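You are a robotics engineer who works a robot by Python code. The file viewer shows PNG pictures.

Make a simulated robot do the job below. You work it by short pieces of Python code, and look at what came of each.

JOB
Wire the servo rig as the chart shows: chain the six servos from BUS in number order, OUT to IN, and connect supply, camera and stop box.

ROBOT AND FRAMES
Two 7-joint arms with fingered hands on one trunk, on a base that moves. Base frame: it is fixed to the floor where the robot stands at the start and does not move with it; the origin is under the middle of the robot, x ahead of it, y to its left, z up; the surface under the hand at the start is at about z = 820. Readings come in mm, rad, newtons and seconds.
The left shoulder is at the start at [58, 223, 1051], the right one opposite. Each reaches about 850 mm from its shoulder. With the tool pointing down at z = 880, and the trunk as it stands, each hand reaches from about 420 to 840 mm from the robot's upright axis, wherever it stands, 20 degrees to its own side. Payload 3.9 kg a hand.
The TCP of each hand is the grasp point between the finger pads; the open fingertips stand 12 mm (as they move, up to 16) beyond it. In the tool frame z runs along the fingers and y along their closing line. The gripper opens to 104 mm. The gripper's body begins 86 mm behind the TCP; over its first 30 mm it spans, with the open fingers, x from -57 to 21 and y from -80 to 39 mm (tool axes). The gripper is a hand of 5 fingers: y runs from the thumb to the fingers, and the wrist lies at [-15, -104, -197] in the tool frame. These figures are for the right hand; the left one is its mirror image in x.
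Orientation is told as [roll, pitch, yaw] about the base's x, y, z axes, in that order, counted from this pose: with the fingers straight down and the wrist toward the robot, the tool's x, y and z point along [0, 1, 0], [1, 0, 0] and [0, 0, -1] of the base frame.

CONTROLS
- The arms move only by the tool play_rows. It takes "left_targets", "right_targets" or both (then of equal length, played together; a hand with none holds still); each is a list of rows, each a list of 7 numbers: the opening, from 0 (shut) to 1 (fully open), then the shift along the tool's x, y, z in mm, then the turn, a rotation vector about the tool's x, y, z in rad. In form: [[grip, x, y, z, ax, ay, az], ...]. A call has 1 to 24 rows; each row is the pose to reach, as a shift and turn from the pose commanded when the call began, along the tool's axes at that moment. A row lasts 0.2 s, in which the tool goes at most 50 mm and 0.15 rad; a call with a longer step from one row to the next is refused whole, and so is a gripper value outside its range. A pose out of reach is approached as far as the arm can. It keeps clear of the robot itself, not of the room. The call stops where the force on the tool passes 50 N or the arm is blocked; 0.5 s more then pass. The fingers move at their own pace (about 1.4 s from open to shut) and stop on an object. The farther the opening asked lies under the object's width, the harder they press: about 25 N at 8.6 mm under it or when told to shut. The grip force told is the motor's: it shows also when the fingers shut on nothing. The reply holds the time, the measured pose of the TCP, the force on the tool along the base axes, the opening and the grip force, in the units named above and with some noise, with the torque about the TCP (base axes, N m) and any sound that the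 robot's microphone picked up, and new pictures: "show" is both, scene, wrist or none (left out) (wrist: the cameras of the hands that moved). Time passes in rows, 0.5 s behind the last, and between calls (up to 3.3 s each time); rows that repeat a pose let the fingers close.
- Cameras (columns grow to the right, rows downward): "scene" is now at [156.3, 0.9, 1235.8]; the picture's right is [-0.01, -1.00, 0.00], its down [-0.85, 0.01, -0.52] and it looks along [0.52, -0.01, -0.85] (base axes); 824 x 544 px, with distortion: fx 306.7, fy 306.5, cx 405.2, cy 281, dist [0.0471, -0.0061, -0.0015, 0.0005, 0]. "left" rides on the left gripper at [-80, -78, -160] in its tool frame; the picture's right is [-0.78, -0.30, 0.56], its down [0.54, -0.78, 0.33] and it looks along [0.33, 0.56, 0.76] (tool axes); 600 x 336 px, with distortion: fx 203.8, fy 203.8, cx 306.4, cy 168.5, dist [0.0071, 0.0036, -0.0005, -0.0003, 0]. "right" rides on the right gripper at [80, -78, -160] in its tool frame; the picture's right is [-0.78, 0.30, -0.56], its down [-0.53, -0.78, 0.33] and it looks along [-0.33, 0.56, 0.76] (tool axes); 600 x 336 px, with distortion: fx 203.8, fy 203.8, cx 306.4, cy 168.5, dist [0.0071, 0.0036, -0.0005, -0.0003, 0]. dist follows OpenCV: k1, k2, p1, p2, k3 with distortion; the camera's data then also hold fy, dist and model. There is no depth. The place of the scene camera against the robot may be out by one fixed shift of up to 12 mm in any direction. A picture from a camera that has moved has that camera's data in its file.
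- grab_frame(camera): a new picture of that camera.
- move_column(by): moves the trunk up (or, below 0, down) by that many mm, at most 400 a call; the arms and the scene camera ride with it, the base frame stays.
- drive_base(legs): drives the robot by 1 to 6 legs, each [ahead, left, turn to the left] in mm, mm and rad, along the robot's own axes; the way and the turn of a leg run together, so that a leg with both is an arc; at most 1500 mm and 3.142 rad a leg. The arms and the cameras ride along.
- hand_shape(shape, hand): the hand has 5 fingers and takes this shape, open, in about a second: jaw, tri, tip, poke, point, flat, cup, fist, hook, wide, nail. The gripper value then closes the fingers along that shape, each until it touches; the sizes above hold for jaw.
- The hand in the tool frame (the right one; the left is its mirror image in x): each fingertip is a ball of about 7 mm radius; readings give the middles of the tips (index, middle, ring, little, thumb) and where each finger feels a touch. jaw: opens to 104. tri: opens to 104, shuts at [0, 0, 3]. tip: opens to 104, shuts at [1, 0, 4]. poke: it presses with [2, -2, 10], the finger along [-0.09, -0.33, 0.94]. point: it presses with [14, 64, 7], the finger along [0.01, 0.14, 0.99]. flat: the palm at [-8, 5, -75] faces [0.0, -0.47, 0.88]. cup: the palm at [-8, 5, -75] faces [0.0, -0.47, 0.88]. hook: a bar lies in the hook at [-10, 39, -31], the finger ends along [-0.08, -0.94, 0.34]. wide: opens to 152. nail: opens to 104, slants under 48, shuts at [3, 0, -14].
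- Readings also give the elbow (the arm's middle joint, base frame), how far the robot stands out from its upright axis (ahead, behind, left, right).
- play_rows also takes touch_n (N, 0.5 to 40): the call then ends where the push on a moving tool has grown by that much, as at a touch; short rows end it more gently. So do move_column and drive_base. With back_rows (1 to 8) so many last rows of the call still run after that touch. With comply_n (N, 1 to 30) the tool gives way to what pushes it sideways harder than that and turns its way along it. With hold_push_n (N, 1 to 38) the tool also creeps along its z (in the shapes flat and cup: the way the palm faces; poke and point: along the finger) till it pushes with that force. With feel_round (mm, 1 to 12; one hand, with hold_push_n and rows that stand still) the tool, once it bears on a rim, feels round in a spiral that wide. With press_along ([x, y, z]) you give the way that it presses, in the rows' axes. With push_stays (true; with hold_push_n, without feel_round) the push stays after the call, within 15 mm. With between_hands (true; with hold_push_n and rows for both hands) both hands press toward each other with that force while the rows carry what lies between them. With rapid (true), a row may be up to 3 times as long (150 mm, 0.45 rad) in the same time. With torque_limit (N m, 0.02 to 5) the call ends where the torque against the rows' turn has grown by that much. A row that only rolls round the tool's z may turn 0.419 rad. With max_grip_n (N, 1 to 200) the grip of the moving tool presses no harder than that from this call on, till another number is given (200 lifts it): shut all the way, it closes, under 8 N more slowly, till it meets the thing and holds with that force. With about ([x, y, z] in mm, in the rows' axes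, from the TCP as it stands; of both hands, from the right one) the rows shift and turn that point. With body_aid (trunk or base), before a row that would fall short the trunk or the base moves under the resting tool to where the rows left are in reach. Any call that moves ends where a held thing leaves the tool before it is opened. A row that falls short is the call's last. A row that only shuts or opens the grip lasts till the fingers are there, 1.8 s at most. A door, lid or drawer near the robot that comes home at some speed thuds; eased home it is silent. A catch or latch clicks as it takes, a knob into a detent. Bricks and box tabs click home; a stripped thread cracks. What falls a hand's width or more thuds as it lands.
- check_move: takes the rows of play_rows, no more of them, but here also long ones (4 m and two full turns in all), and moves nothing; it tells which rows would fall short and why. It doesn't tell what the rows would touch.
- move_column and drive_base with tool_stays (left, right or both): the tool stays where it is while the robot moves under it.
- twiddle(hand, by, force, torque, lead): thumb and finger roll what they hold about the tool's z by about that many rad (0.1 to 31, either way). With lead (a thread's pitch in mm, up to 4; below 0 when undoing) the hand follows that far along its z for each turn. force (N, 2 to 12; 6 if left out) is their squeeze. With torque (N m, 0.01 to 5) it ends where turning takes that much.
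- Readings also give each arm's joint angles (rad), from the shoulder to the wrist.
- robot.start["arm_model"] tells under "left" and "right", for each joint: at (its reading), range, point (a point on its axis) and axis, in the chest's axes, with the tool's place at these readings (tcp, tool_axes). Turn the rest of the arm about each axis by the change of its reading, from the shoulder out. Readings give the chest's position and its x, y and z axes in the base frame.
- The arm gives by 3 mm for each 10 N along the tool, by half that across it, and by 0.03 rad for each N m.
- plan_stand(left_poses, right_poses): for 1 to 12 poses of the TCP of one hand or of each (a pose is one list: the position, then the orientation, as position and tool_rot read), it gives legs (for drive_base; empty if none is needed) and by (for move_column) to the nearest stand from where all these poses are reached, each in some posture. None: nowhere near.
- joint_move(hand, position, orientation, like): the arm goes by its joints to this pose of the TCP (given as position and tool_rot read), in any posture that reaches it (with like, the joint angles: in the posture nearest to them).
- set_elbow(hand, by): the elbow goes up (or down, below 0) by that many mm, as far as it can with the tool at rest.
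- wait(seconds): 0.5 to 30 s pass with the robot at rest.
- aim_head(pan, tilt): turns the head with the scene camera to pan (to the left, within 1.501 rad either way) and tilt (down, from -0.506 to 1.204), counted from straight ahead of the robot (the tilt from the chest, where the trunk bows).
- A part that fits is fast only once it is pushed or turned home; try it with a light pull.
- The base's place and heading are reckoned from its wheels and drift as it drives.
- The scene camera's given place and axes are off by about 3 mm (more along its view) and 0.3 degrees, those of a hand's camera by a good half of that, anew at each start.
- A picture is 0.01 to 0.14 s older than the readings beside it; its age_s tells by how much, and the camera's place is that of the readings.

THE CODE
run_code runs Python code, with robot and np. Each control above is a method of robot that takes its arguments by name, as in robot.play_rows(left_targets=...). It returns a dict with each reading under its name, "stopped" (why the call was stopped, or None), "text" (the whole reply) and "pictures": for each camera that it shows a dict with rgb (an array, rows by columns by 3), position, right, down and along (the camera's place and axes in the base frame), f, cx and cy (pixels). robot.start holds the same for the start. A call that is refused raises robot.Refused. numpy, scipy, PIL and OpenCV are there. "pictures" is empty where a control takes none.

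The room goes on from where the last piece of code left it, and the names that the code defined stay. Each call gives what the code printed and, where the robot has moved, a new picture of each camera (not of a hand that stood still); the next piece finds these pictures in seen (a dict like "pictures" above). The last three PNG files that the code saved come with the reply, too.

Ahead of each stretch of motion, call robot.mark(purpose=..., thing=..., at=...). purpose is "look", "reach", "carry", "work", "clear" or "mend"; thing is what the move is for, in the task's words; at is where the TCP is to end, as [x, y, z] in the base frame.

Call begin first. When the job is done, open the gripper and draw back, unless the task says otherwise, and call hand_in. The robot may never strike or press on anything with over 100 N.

Request:
begin()

```text
The code runs in /workdir/runs/start0.
t: 0.0
left_position: [279.8, 333.7, 1118.5]
left_tool_rot: [0.0, 0.0, -0.001]
left_force: [-0.3, -0.3, 0.1]
left_ft_torque: [0.0, -0.04, 0.02]
left_gripper_width: 103.7
left_grip_force: 0.0
left_shape: jaw
left_fingertips: [[-6.2, 58.1, 3.5], [11.7, 59.0, 4.7], [28.1, 60.2, -0.3], [43.0, 56.8, -19.3], [-0.1, -58.6, 2.0]]
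left_joint angles: [0.888, 1.941, 0.253, 2.22, 2.063, -1.597, 0.688]
left_elbow: [-9.2, 527.1, 1153.5]
right_position: [434.8, -39.7, 1078.5]
right_tool_rot: [-0.001, 0.002, -0.001]
right_force: [-0.1, -0.2, -0.5]
right_ft_torque: [0.02, -0.01, -0.02]
right_gripper_width: 103.6
right_grip_force: 0.0
right_shape: jaw
right_fingertips: [[5.8, 58.7, 3.2], [-11.0, 58.5, 4.3], [-27.3, 58.6, -0.3], [-42.7, 56.4, -18.7], [-0.2, -58.9, 2.0]]
right_joint angles: [2.475, 0.469, -1.62, 1.934, -1.497, 1.534, -1.681]
right_elbow: [282.0, -353.4, 1251.5]
trunk travel left (down, up): [-175.0, 216.0]
robot x, y, heading: [2.9, -3.3, -0.001]
stands out: [510.0, 424.0, 607.0, 412.0]
chest position: [17.7, 1.7, 1057.6]
chest axes: [[0.986, -0.0002, -0.1668], [0.0, 1.0, -0.0013], [0.1668, 0.0013, 0.986]]
head pan, tilt: [-0.009, 0.853]
at 0 s; pictures: scene, right, left
```

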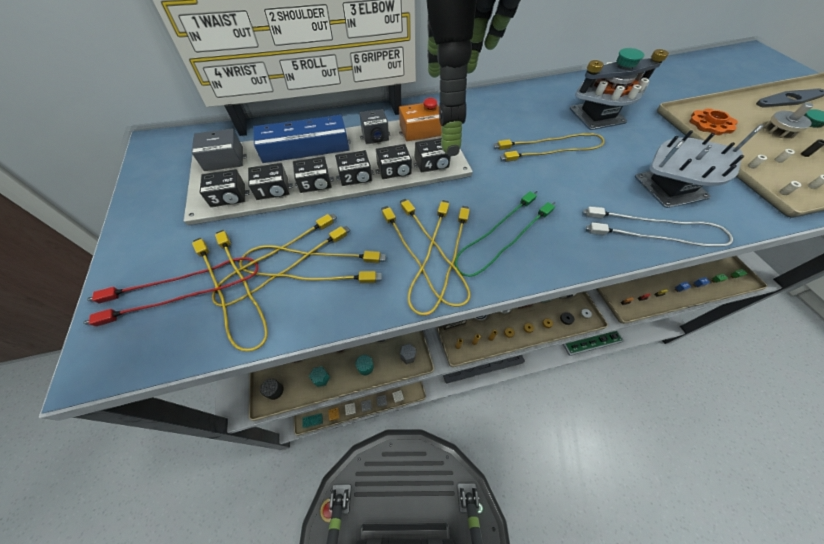

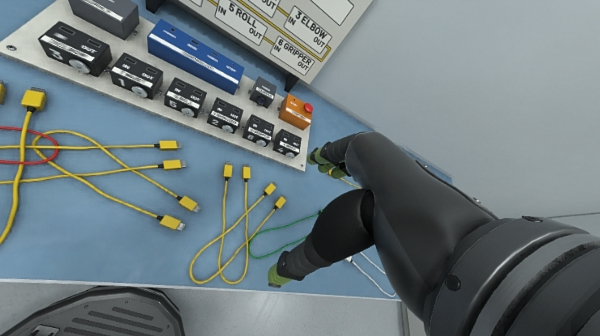

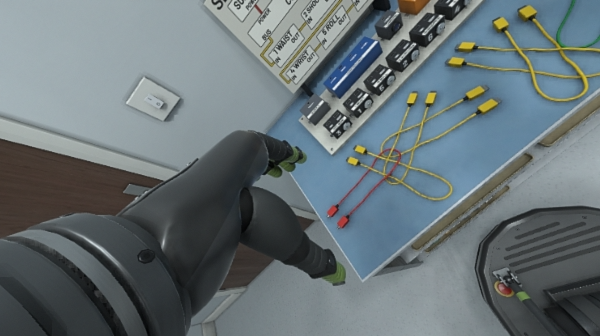

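```python
import numpy as np, cv2, json
from PIL import Image
print(robot.start.keys())
for k,v in robot.start.items():
    if k not in ('pictures','text'): print(k, v)
for c,p in robot.start['pictures'].items():
    print(c, {k:(v if k!='rgb' else v.shape) for k,v in p.items()})
def crop(p,x0,y0,x1,y1,s,name):
    im=p['rgb'][y0:y1,x0:x1]
    im=cv2.resize(im,None,fx=s,fy=s,interpolation=cv2.INTER_CUBIC)
    Image.fromarray(im).save(name)
P=robot.start['pictures']
crop(P['scene'],170,0,490,230,4,'a.png')
crop(P['scene'],70,170,420,370,4,'b.png')
crop(P['right'],20,0,340,200,4,'c.png')
```

```text
dict_keys(['stopped', 'text', 't', 'left_position', 'left_tool_rot', 'left_force', 'left_ft_torque', 'left_gripper_width', 'left_grip_force', 'left_shape', 'left_fingertips', 'left_joint angles', 'left_elbow', 'right_position', 'right_tool_rot', 'right_force', 'right_ft_torque', 'right_gripper_width', 'right_grip_force', 'right_shape', 'right_fingertips', 'right_joint angles', 'right_elbow', 'trunk travel left (down, up)', 'robot x, y, heading', 'stands out', 'chest position', 'chest axes', 'head pan, tilt', 'pictures', 'arm_model'])
stopped None
t 0.0
left_position [279.8, 333.7, 1118.5]
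left_tool_rot [0.0, 0.0, -0.001]
left_force [-0.3, -0.3, 0.1]
left_ft_torque [0.0, -0.04, 0.02]
left_gripper_width 103.7
left_grip_force 0.0
left_shape jaw
left_fingertips [[-6.2, 58.1, 3.5], [11.7, 59.0, 4.7], [28.1, 60.2, -0.3], [43.0, 56.8, -19.3], [-0.1, -58.6, 2.0]]
left_joint angles [0.888, 1.941, 0.253, 2.22, 2.063, -1.597, 0.688]
left_elbow [-9.2, 527.1, 1153.5]
right_position [434.8, -39.7, 1078.5]
right_tool_rot [-0.001, 0.002, -0.001]
right_force [-0.1, -0.2, -0.5]
right_ft_torque [0.02, -0.01, -0.02]
right_gripper_width 103.6
right_grip_force 0.0
right_shape jaw
right_fingertips [[5.8, 58.7, 3.2], [-11.0, 58.5, 4.3], [-27.3, 58.6, -0.3], [-42.7, 56.4, -18.7], [-0.2, -58.9, 2.0]]
right_joint angles [2.475, 0.469, -1.62, 1.934, -1.497, 1.534, -1.681]
right_elbow [282.0, -353.4, 1251.5]
trunk travel left (down, up) [-175.0, 216.0]
robot x, y, heading [2.9, -3.3, -0.001]
stands out [510.0, 424.0, 607.0, 412.0]
chest position [17.7, 1.7, 1057.6]
chest axes [[0.986, -0.0002, -0.1668], [0.0, 1.0, -0.0013], [0.1668, 0.0013, 0.986]]
head pan, tilt [-0.009, 0.853]
arm_model {'left': {'at': [0.88872, 1.94098, 0.2529, 2.21954, 2.06246, -1.59663, 0.68853], 'range': [[-1.15192, 2.96706], [-0.40143, 2.56563], [-2.56563, 2.56563], [0.03491, 2.51327], [-2.86234, 2.86234], [-2.00713, 2.00713], [-3.00197, 3.00197]], 'point': [[39.6, 152.2, 0.8], [39.6, 221.7, 0.9], [11.9, 313.3, 23.4], [-43.9, 525.1, 93.9], [6.3, 477.3, 164.3], [111.5, 346.6, 283.1], [151.5, 346.6, 245.3]], 'axis': [[0.0002, -1.0, -0.0013], [0.6303, -0.0009, 0.7764], [0.2811, -0.9319, -0.2292], [0.8584, 0.3509, -0.3742], [-0.5118, 0.636, -0.5776], [-0.4363, -0.7716, -0.4629], [-0.7266, -0.0013, 0.687]], 'slides': [False, False, False, False, False, False, False], 'tcp': [247.4, 331.9, 106.0], 'tool_axes': [[-0.0002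, 1.0, 0.0016], [0.986, 0.0, 0.1669], [0.1669, 0.0016, -0.986]]}, 'right': {'at': [2.47453, 0.46949, -1.62001, 1.934, -1.49802, 1.53414, -1.68023], 'range': [[-1.15192, 2.96706], [-0.40143, 2.56563], [-2.56563, 2.56563], [0.03491, 2.51327], [-2.86234, 2.86234], [-2.00713, 2.00713], [-3.00197, 3.00197]], 'point': [[39.6, -154.9, 0.4], [39.7, -224.4, 0.3], [93.9, -269.0, 69.1], [226.7, -355.1, 236.2], [249.1, -261.1, 257.0], [269.9, -56.9, 268.5], [309.9, -56.8, 230.7]], 'axis': [[0.0002, -1.0, -0.0013], [0.7859, 0.001, -0.6184], [0.5516, -0.4533, 0.7002], [-0.7711, 0.0429, 0.6352], [0.1013, 0.9933, 0.0559], [-0.683, 0.1102, -0.722], [0.7266, 0.0014, -0.6871]], 'slides': [False, False, False, False, False, False, False], 'tcp': [405.8, -41.6, 91.4], 'tool_axes': [[-0.0003, 1.0, 0.0017], [0.986, 0.0, 0.1668], [0.1668, 0.0017, -0.986]]}}
scene {'position': array([1.5630e+02, 9.0000e-01, 1.2358e+03]), 'right': array([-0.0085, -1.    ,  0.0028]), 'down': array([-0.8528,  0.0058, -0.5222]), 'along': array([ 0.5222, -0.0068, -0.8528]), 'f': 306.7, 'cx': 405.2, 'cy': 281.0, 'fy': 306.5, 'dist': array([ 0.0471, -0.0061, -0.0015,  0.0005,  0.    ]), 'model': 'radial', 'age_s': 0.037, 'rgb': (544, 824, 3)}
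right {'position': array([ 357. ,   42.2, 1239.7]), 'right': array([ 0.2971, -0.7764,  0.5558]), 'down': array([-0.7772, -0.5347, -0.3315]), 'along': array([ 0.5545, -0.3335, -0.7624]), 'f': 203.8, 'cx': 306.4, 'cy': 168.5, 'fy': 203.8, 'dist': array([ 0.0071,  0.0036, -0.0005, -0.0003,  0.    ]), 'model': 'radial', 'age_s': 0.04, 'rgb': (336, 600, 3)}
left {'position': array([ 203.3,  253.1, 1279. ]), 'right': array([-0.2961, -0.7763, -0.5565]), 'down': array([-0.7769,  0.5347, -0.3325]), 'along': array([ 0.5557,  0.3339, -0.7614]), 'f': 203.8, 'cx': 306.4, 'cy': 168.5, 'fy': 203.8, 'dist': array([ 0.0071,  0.0036, -0.0005, -0.0003,  0.    ]), 'model': 'radial', 'age_s': 0.023, 'rgb': (336, 600, 3)}
at 0 s; pictures: a.png, b.png, c.png
```

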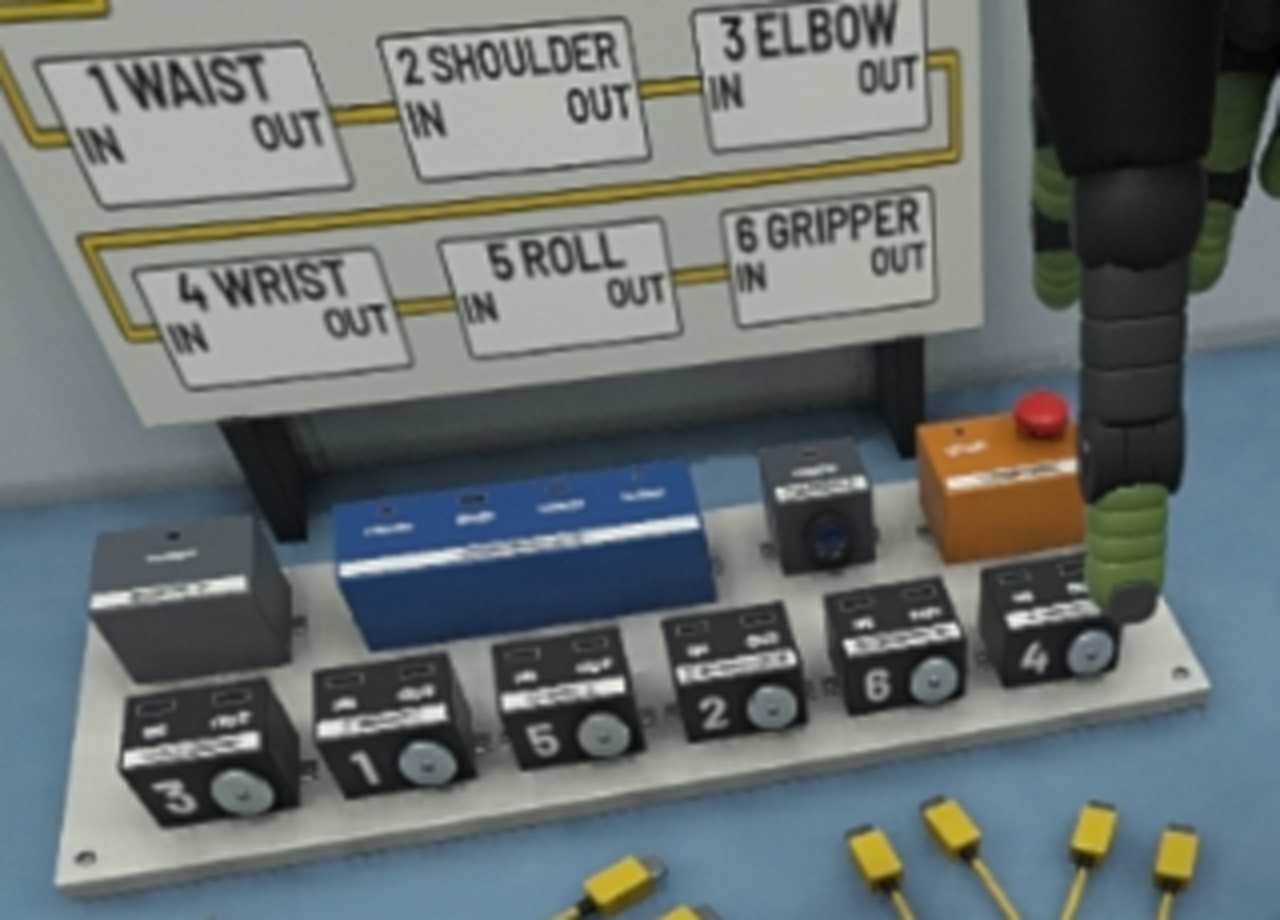

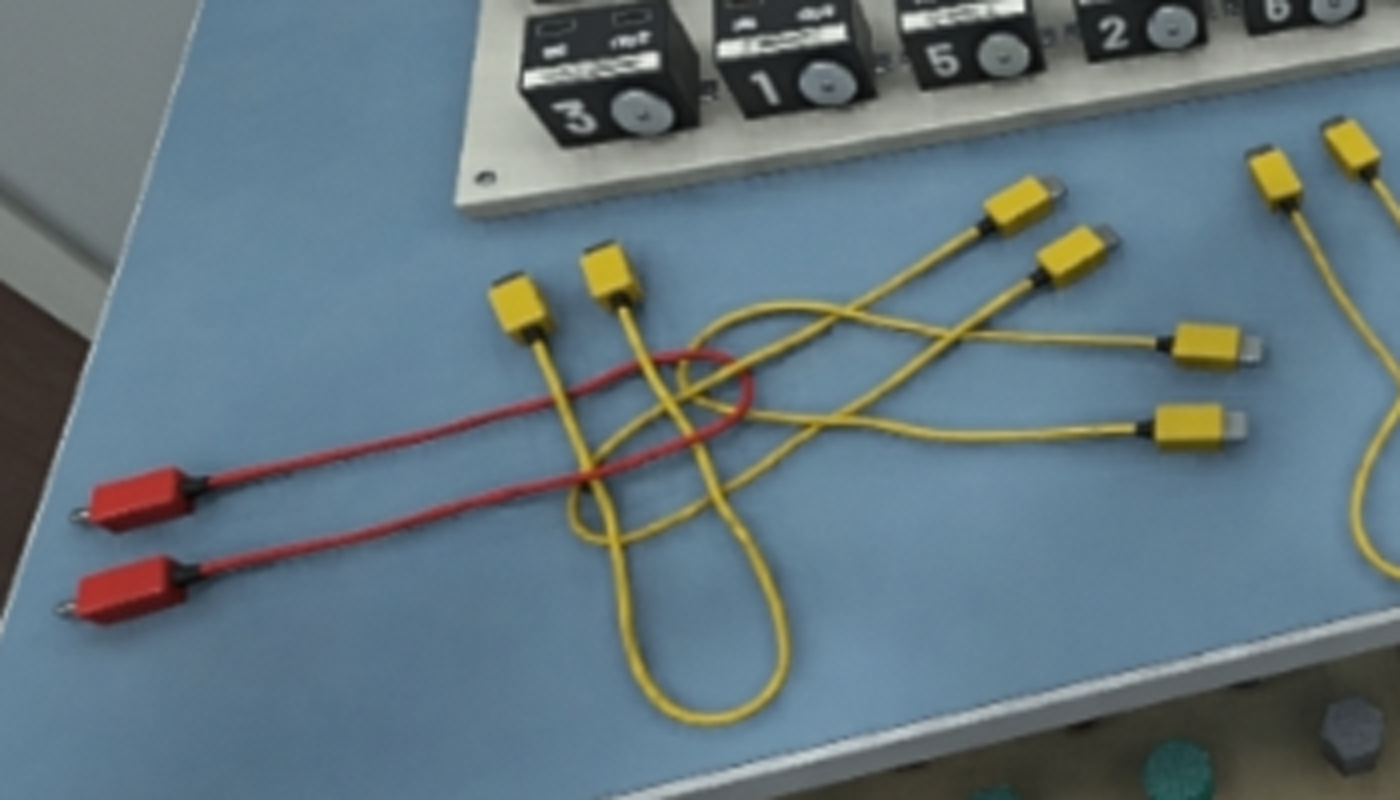

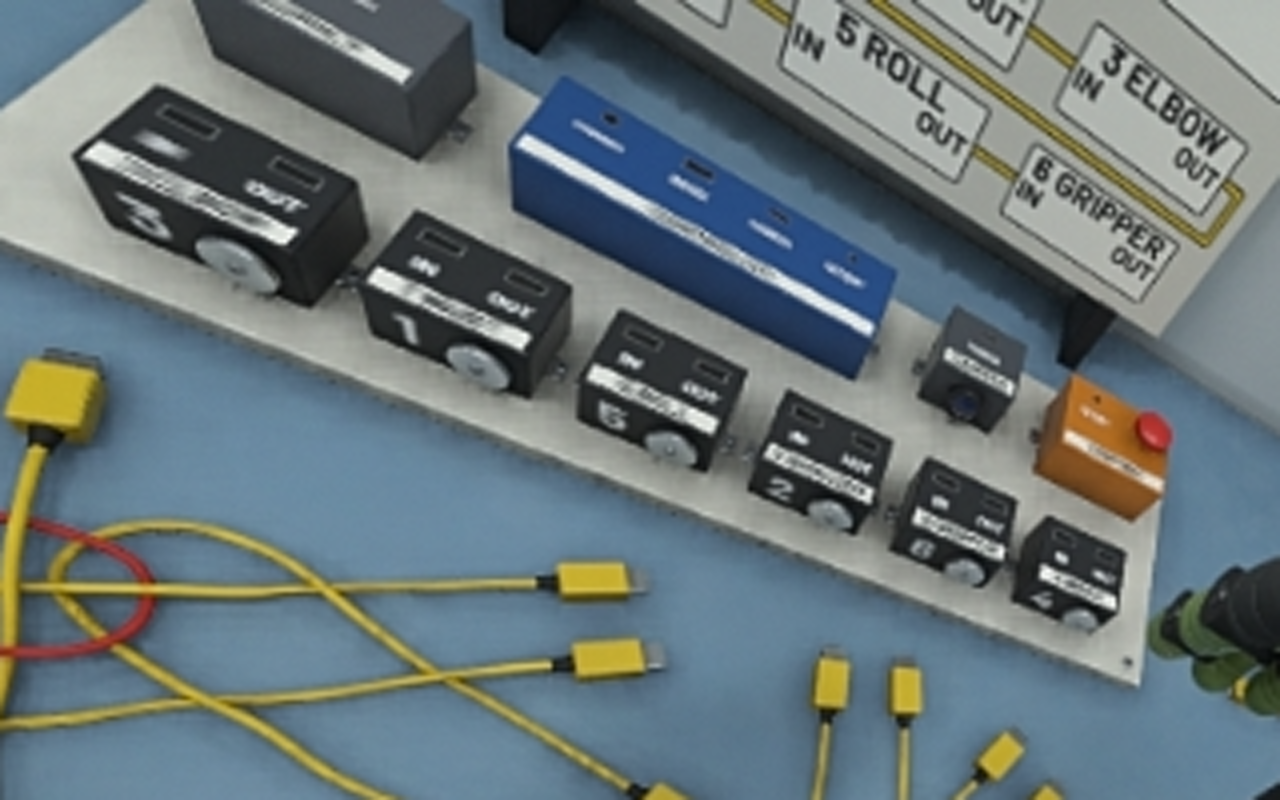

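```python
robot.mark(purpose="look", thing="chart", at=[435,-40,1078])
r=robot.aim_head(pan=0.2, tilt=0.35)
print(r['text'])
S_chart=r['pictures']['scene']
crop(S_chart,200,50,620,400,3,'a.png')
```

```text
t: 1.3
left_position: [280.1, 333.9, 1118.4]
left_tool_rot: [0.0, 0.0, -0.001]
left_force: [0.6, 0.0, 0.2]
left_ft_torque: [-0.02, 0.02, 0.02]
left_gripper_width: 103.7
left_grip_force: 0.1
left_shape: jaw
left_fingertips: [[-6.2, 58.1, 3.5], [11.7, 59.0, 4.7], [28.1, 60.2, -0.3], [43.0, 56.8, -19.3], [-0.1, -58.6, 2.0]]
left_joint angles: [0.888, 1.941, 0.251, 2.218, 2.061, -1.597, 0.688]
left_elbow: [-9.2, 527.1, 1153.5]
right_position: [435.1, -39.6, 1078.8]
right_tool_rot: [-0.001, 0.002, -0.001]
right_force: [0.5, 0.6, 0.2]
right_ft_torque: [-0.01, -0.02, 0.03]
right_gripper_width: 103.6
right_grip_force: 0.0
right_shape: jaw
right_fingertips: [[5.8, 58.7, 3.2], [-11.0, 58.5, 4.3], [-27.3, 58.6, -0.3], [-42.7, 56.4, -18.7], [-0.2, -58.9, 2.0]]
right_joint angles: [2.475, 0.468, -1.62, 1.932, -1.497, 1.536, -1.682]
right_elbow: [282.0, -353.4, 1251.5]
trunk travel left (down, up): [-175.0, 216.0]
robot x, y, heading: [2.9, -3.3, -0.001]
stands out: [511.0, 424.0, 607.0, 411.0]
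chest position: [17.7, 1.7, 1057.6]
chest axes: [[0.986, -0.0002, -0.1668], [0.0, 1.0, -0.0013], [0.1668, 0.0013, 0.986]]
head pan, tilt: [0.199, 0.353]
at 1 s; pictures: scene, a.png
```

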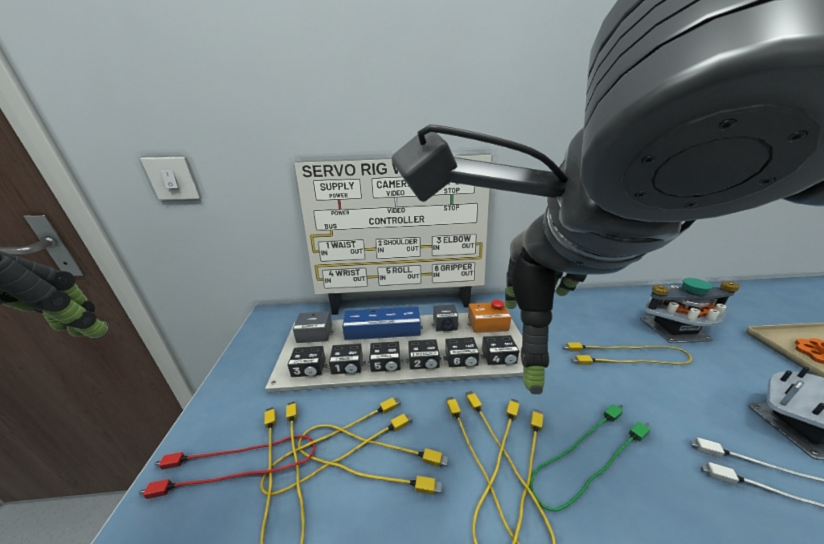

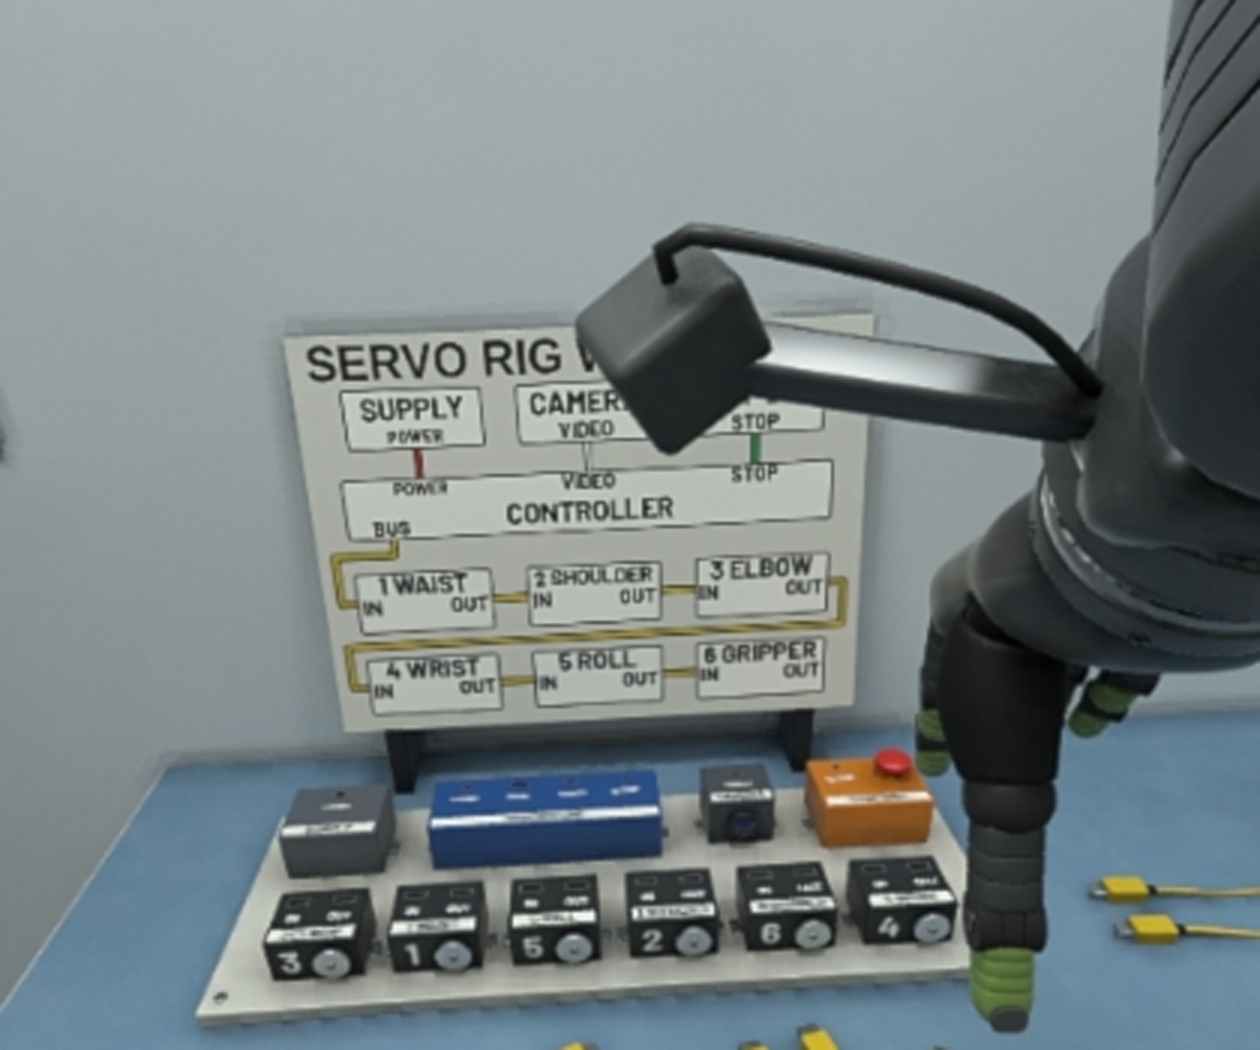

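```python
from scipy.spatial.transform import Rotation as Rot, Slerp
from scipy.optimize import least_squares
np.set_printoptions(precision=2,suppress=True,linewidth=160)
def camR(p):
    M=np.array([p['right'],p['down'],p['along']],float).T
    u,s,vt=np.linalg.svd(M); return u@vt
def K(p): return np.array([[p['f'],0,p['cx']],[0,p['fy'],p['cy']],[0,0,1.]])
def proj(p,X):
    X=np.atleast_2d(np.array(X,float)); Xc=(X-p['position'])@camR(p)
    x=Xc[:,0]/Xc[:,2]; y=Xc[:,1]/Xc[:,2]; k1,k2,p1,p2,k3=p['dist']
    r2=x*x+y*y; f=1+k1*r2+k2*r2*r2+k3*r2**3
    xd=x*f+2*p1*x*y+p2*(r2+2*x*x); yd=y*f+p1*(r2+2*y*y)+2*p2*x*y
    return np.stack([p['f']*xd+p['cx'],p['fy']*yd+p['cy']],1)
def ray(p,uv):
    uv=np.array(uv,float).reshape(-1,1,2)
    n=cv2.undistortPointsIter(uv,K(p),np.array(p['dist'],float),None,None,(cv2.TERM_CRITERIA_COUNT|cv2.TERM_CRITERIA_EPS,50,1e-9)).reshape(-1,2)
    d=np.c_[n,np.ones(len(n))]@camR(p).T
    return d/np.linalg.norm(d,axis=1,keepdims=True)
def onz(p,uv,z):
    d=ray(p,uv); t=(z-p['position'][2])/d[:,2]
    return p['position']+d*t[:,None]
def tri(obs):
    A=np.zeros((3,3));b=np.zeros(3)
    for p,uv in obs:
        d=ray(p,uv)[0]; M=np.eye(3)-np.outer(d,d); A+=M; b+=M@p['position']
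    X=np.linalg.solve(A,b)
    return X,[np.round(proj(p,X)[0]-uv,2) for p,uv in obs]
def grab(cam,n=6):
    ims=[]
    for i in range(n):
        r=robot.grab_frame(camera=cam); p=r['pictures'][cam]; ims.append(p['rgb'].astype(np.float32))
    p=dict(p); p['rgb']=np.clip(np.mean(ims,0)+.5,0,255).astype(np.uint8); p['f32']=np.mean(ims,0)
    return p
def ortho(p,z,x0,x1,y0,y1,s=3,name=None,grid=50):
    # top view: up = +x, right = -y
    xs=np.arange(x1,x0,-1/s); ys=np.arange(y1,y0,-1/s)
    Y,X=np.meshgrid(ys,xs); Pn=np.c_[X.ravel(),Y.ravel(),np.full(X.size,z)]
    uv=proj(p,Pn).astype(np.float32)
    im=cv2.remap(p['rgb'],uv[:,0].reshape(X.shape),uv[:,1].reshape(X.shape),cv2.INTER_CUBIC)
    if grid:
        for gx in np.arange(np.ceil(x0/grid)*grid,x1,grid):
            v=int((x1-gx)*s); cv2.line(im,(0,v),(12,v),(255,0,255),1); cv2.putText(im,str(int(gx)),(14,v+4),0,0.45,(255,0,255),1)
            for gy in np.arange(np.ceil(y0/grid)*grid,y1,grid):
                u=int((y1-gy)*s); cv2.drawMarker(im,(u,v),(255,0,255),cv2.MARKER_CROSS,6,1)
        for gy in np.arange(np.ceil(y0/grid)*grid,y1,grid):
            u=int((y1-gy)*s); cv2.line(im,(u,0),(u,12),(255,0,255),1); cv2.putText(im,str(int(gy)),(u-12,26),0,0.45,(255,0,255),1)
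    if name: Image.fromarray(im).save(name)
    return im
r=robot.aim_head(pan=0.15, tilt=0.80)
print(r['t'])
S1=grab('scene');R1=grab('right');L1=grab('left')
r=robot.grab_frame(camera='scene'); print(r['text'])
ortho(S1,826,230,720,-450,520,1.6,'a.png')
```

```text
2.6
taken
at 3 s; pictures: scene, a.png
```

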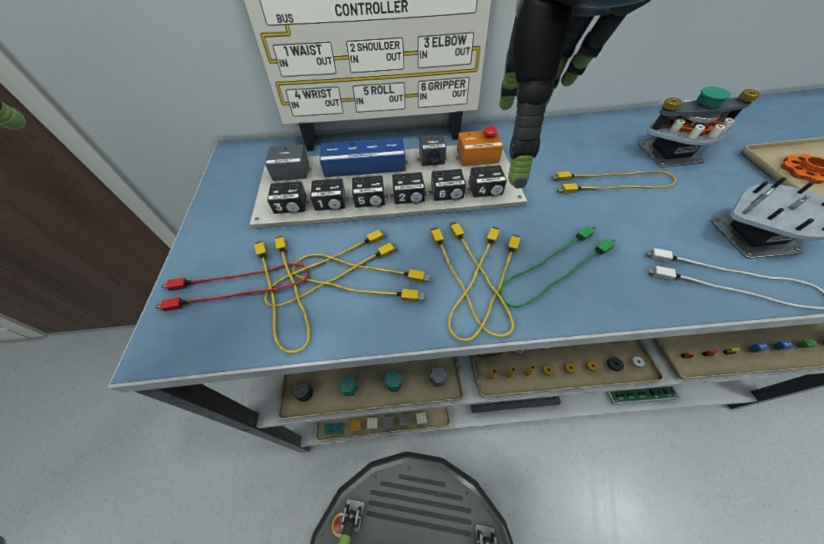

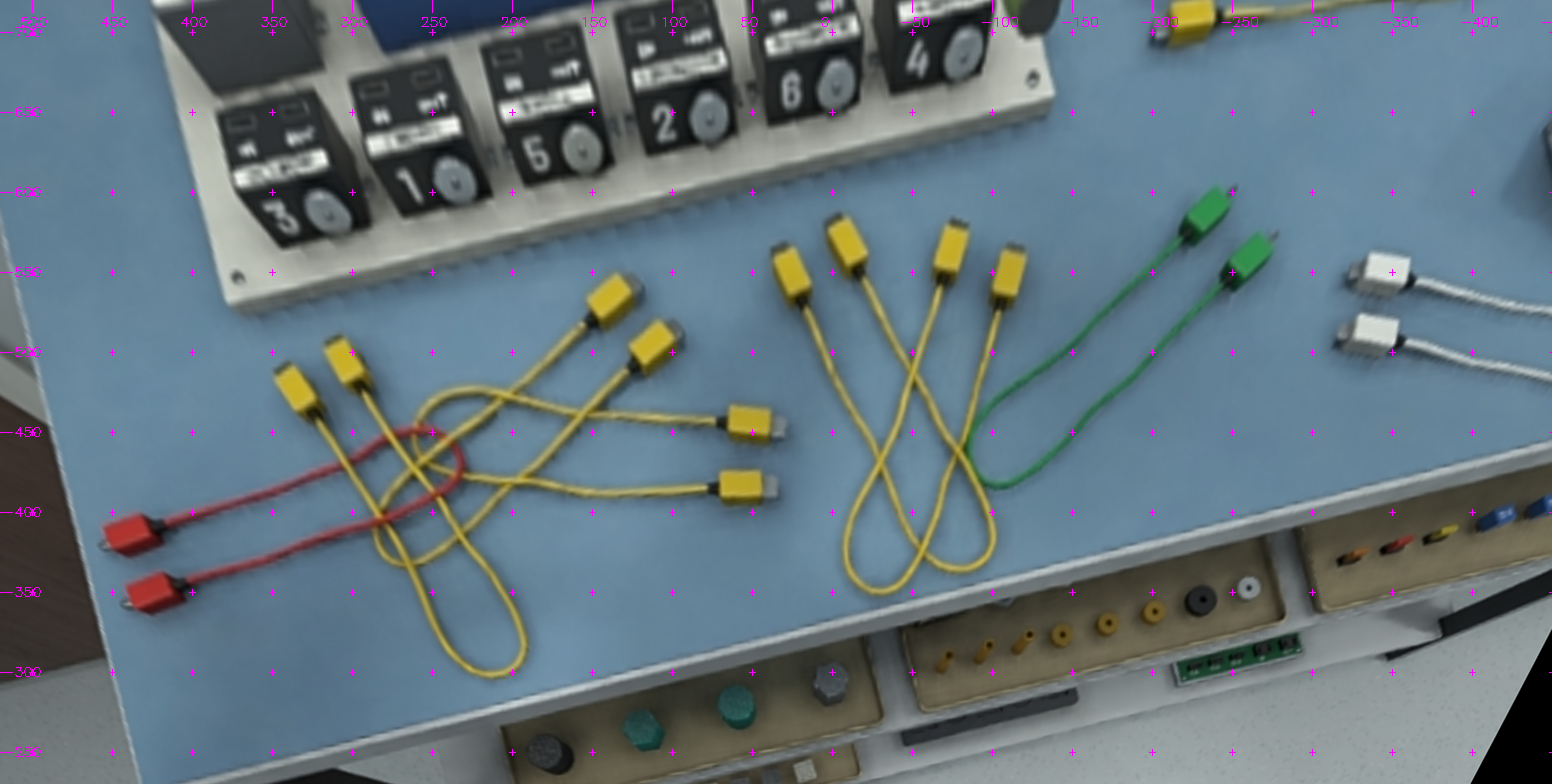

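```python
def zoom(p,x0,y0,x1,y1,s,name,pts=None,gamma=1.0,step=10,lines=None):
    src=p.get('f32',p['rgb']).astype(np.float32)
    W=int((x1-x0)*s);H=int((y1-y0)*s)
    U,V=np.meshgrid(x0+np.arange(W)/s,y0+np.arange(H)/s)
    im=cv2.remap(src,U.astype(np.float32),V.astype(np.float32),cv2.INTER_LANCZOS4)
    im=(255*(np.clip(im,0,255)/255)**gamma).astype(np.uint8).copy()
    for u in range(int(np.ceil(x0/step)*step),int(x1),step):
        a=int((u-x0)*s); cv2.line(im,(a,0),(a,8),(255,0,255),1); cv2.putText(im,str(u),(a-12,20),0,0.4,(255,0,255),1)
    for v in range(int(np.ceil(y0/step)*step),int(y1),step):
        a=int((v-y0)*s); cv2.line(im,(0,a),(8,a),(255,0,255),1); cv2.putText(im,str(v),(10,a+4),0,0.4,(255,0,255),1)
    if pts is not None:
        for u,v in pts: cv2.drawMarker(im,(int(round((u-x0)*s)),int(round((v-y0)*s))),(255,0,0),cv2.MARKER_CROSS,9,1)
    if lines is not None:
        for L in lines:
            q=np.round((np.array(L)-[x0,y0])*s*16).astype(np.int32)
            cv2.polylines(im,[q],False,(0,255,255),1,cv2.LINE_AA,4)
    if name: Image.fromarray(im).save(name)
    return im
zoom(S1,245,120,405,230,9,'a.png',gamma=0.7)
zoom(S1,380,115,540,220,9,'b.png',gamma=0.7)
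zoom(R1,20,0,180,110,9,'c.png',gamma=0.7)
```

```text
at 3 s; pictures: a.png, b.png, c.png
```

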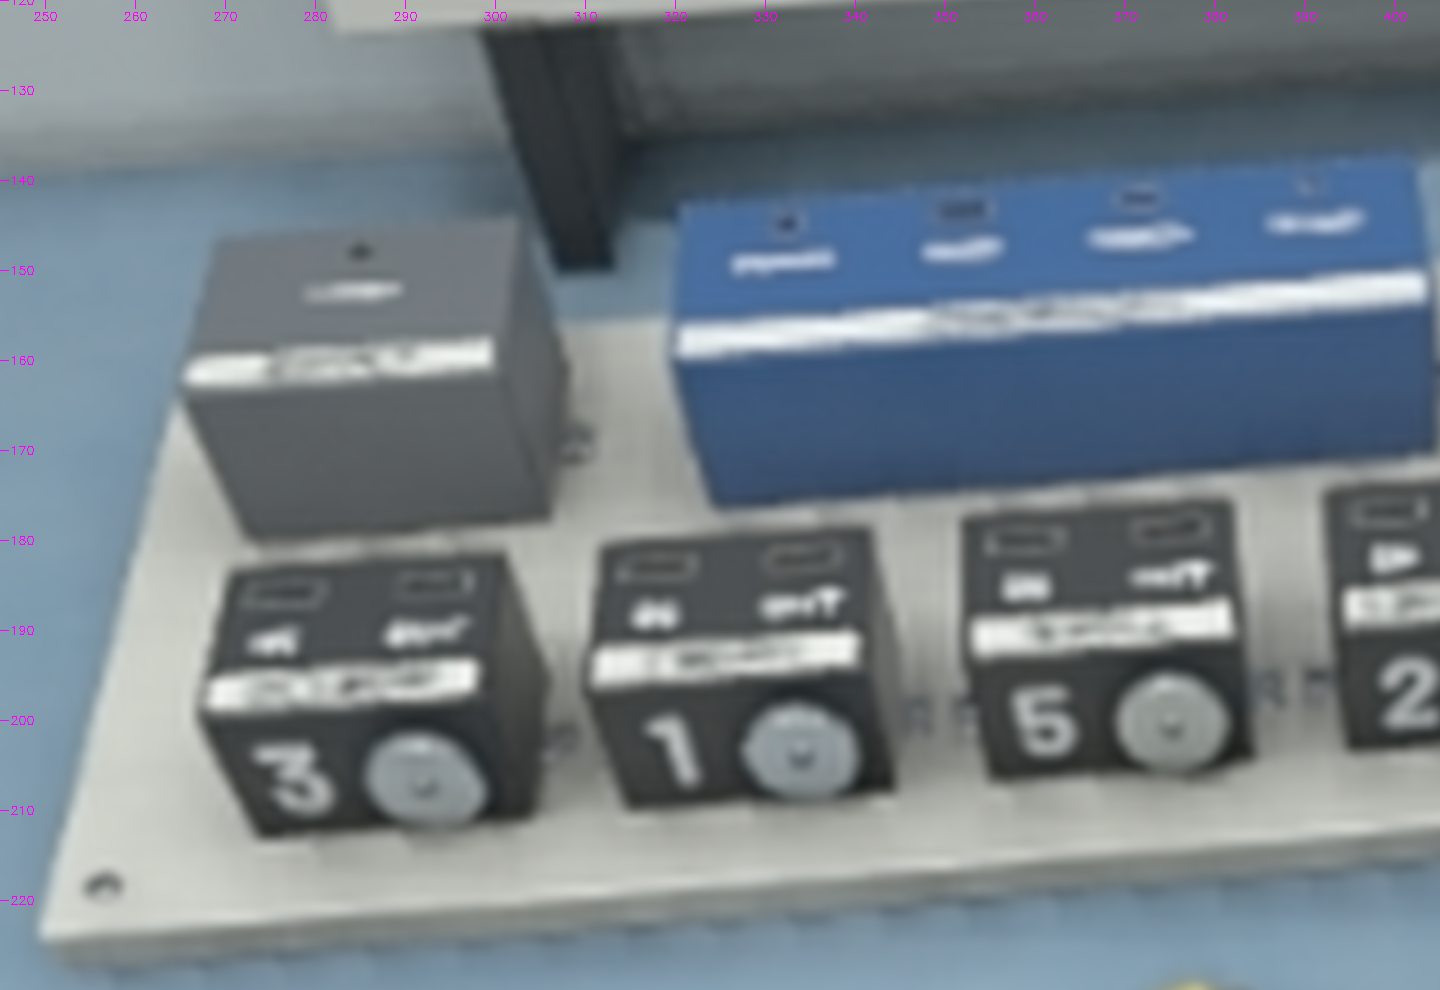

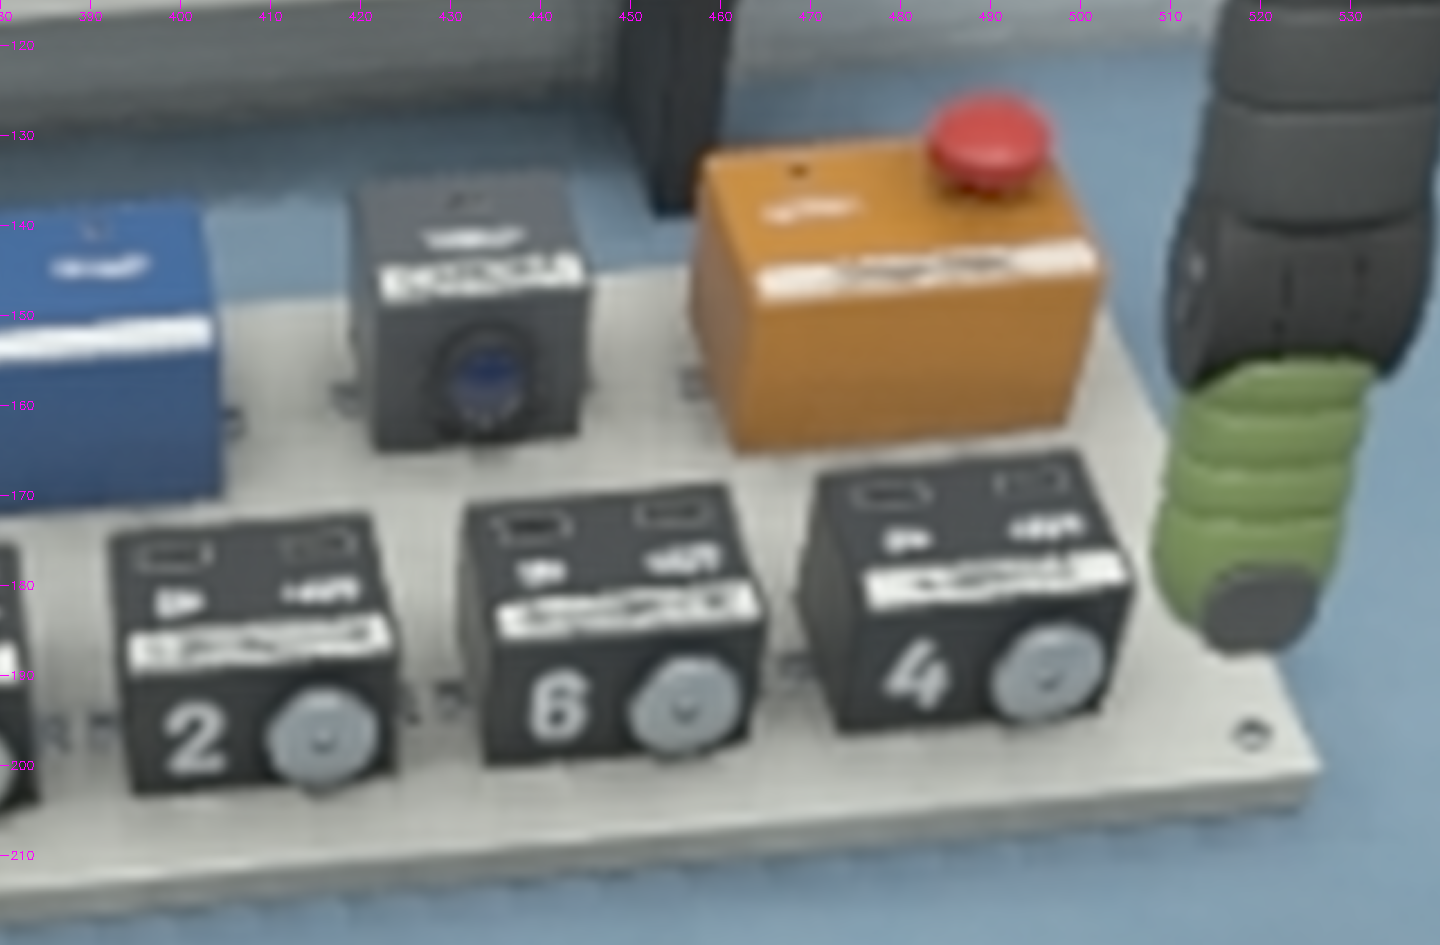

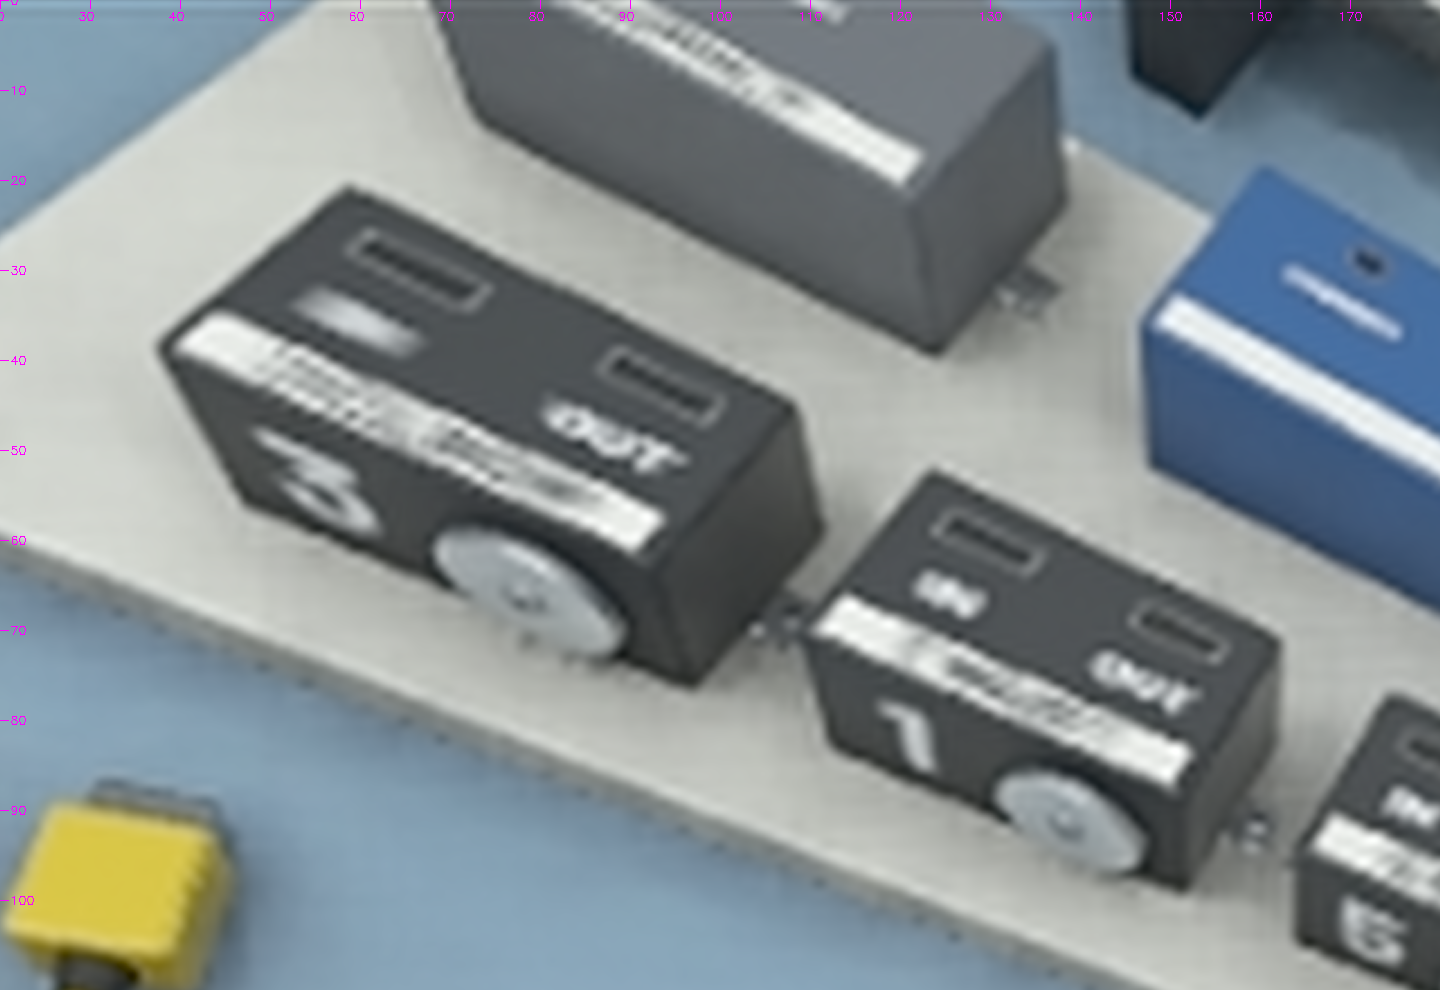

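```python
zoom(R1,140,10,320,180,7,'a.png',gamma=0.7)
zoom(L1,290,0,480,165,7,'b.png',gamma=0.7)
zoom(R1,125,130,300,240,8,'c.png',gamma=0.9)
```

```text
at 3 s; pictures: a.png, b.png, c.png
```

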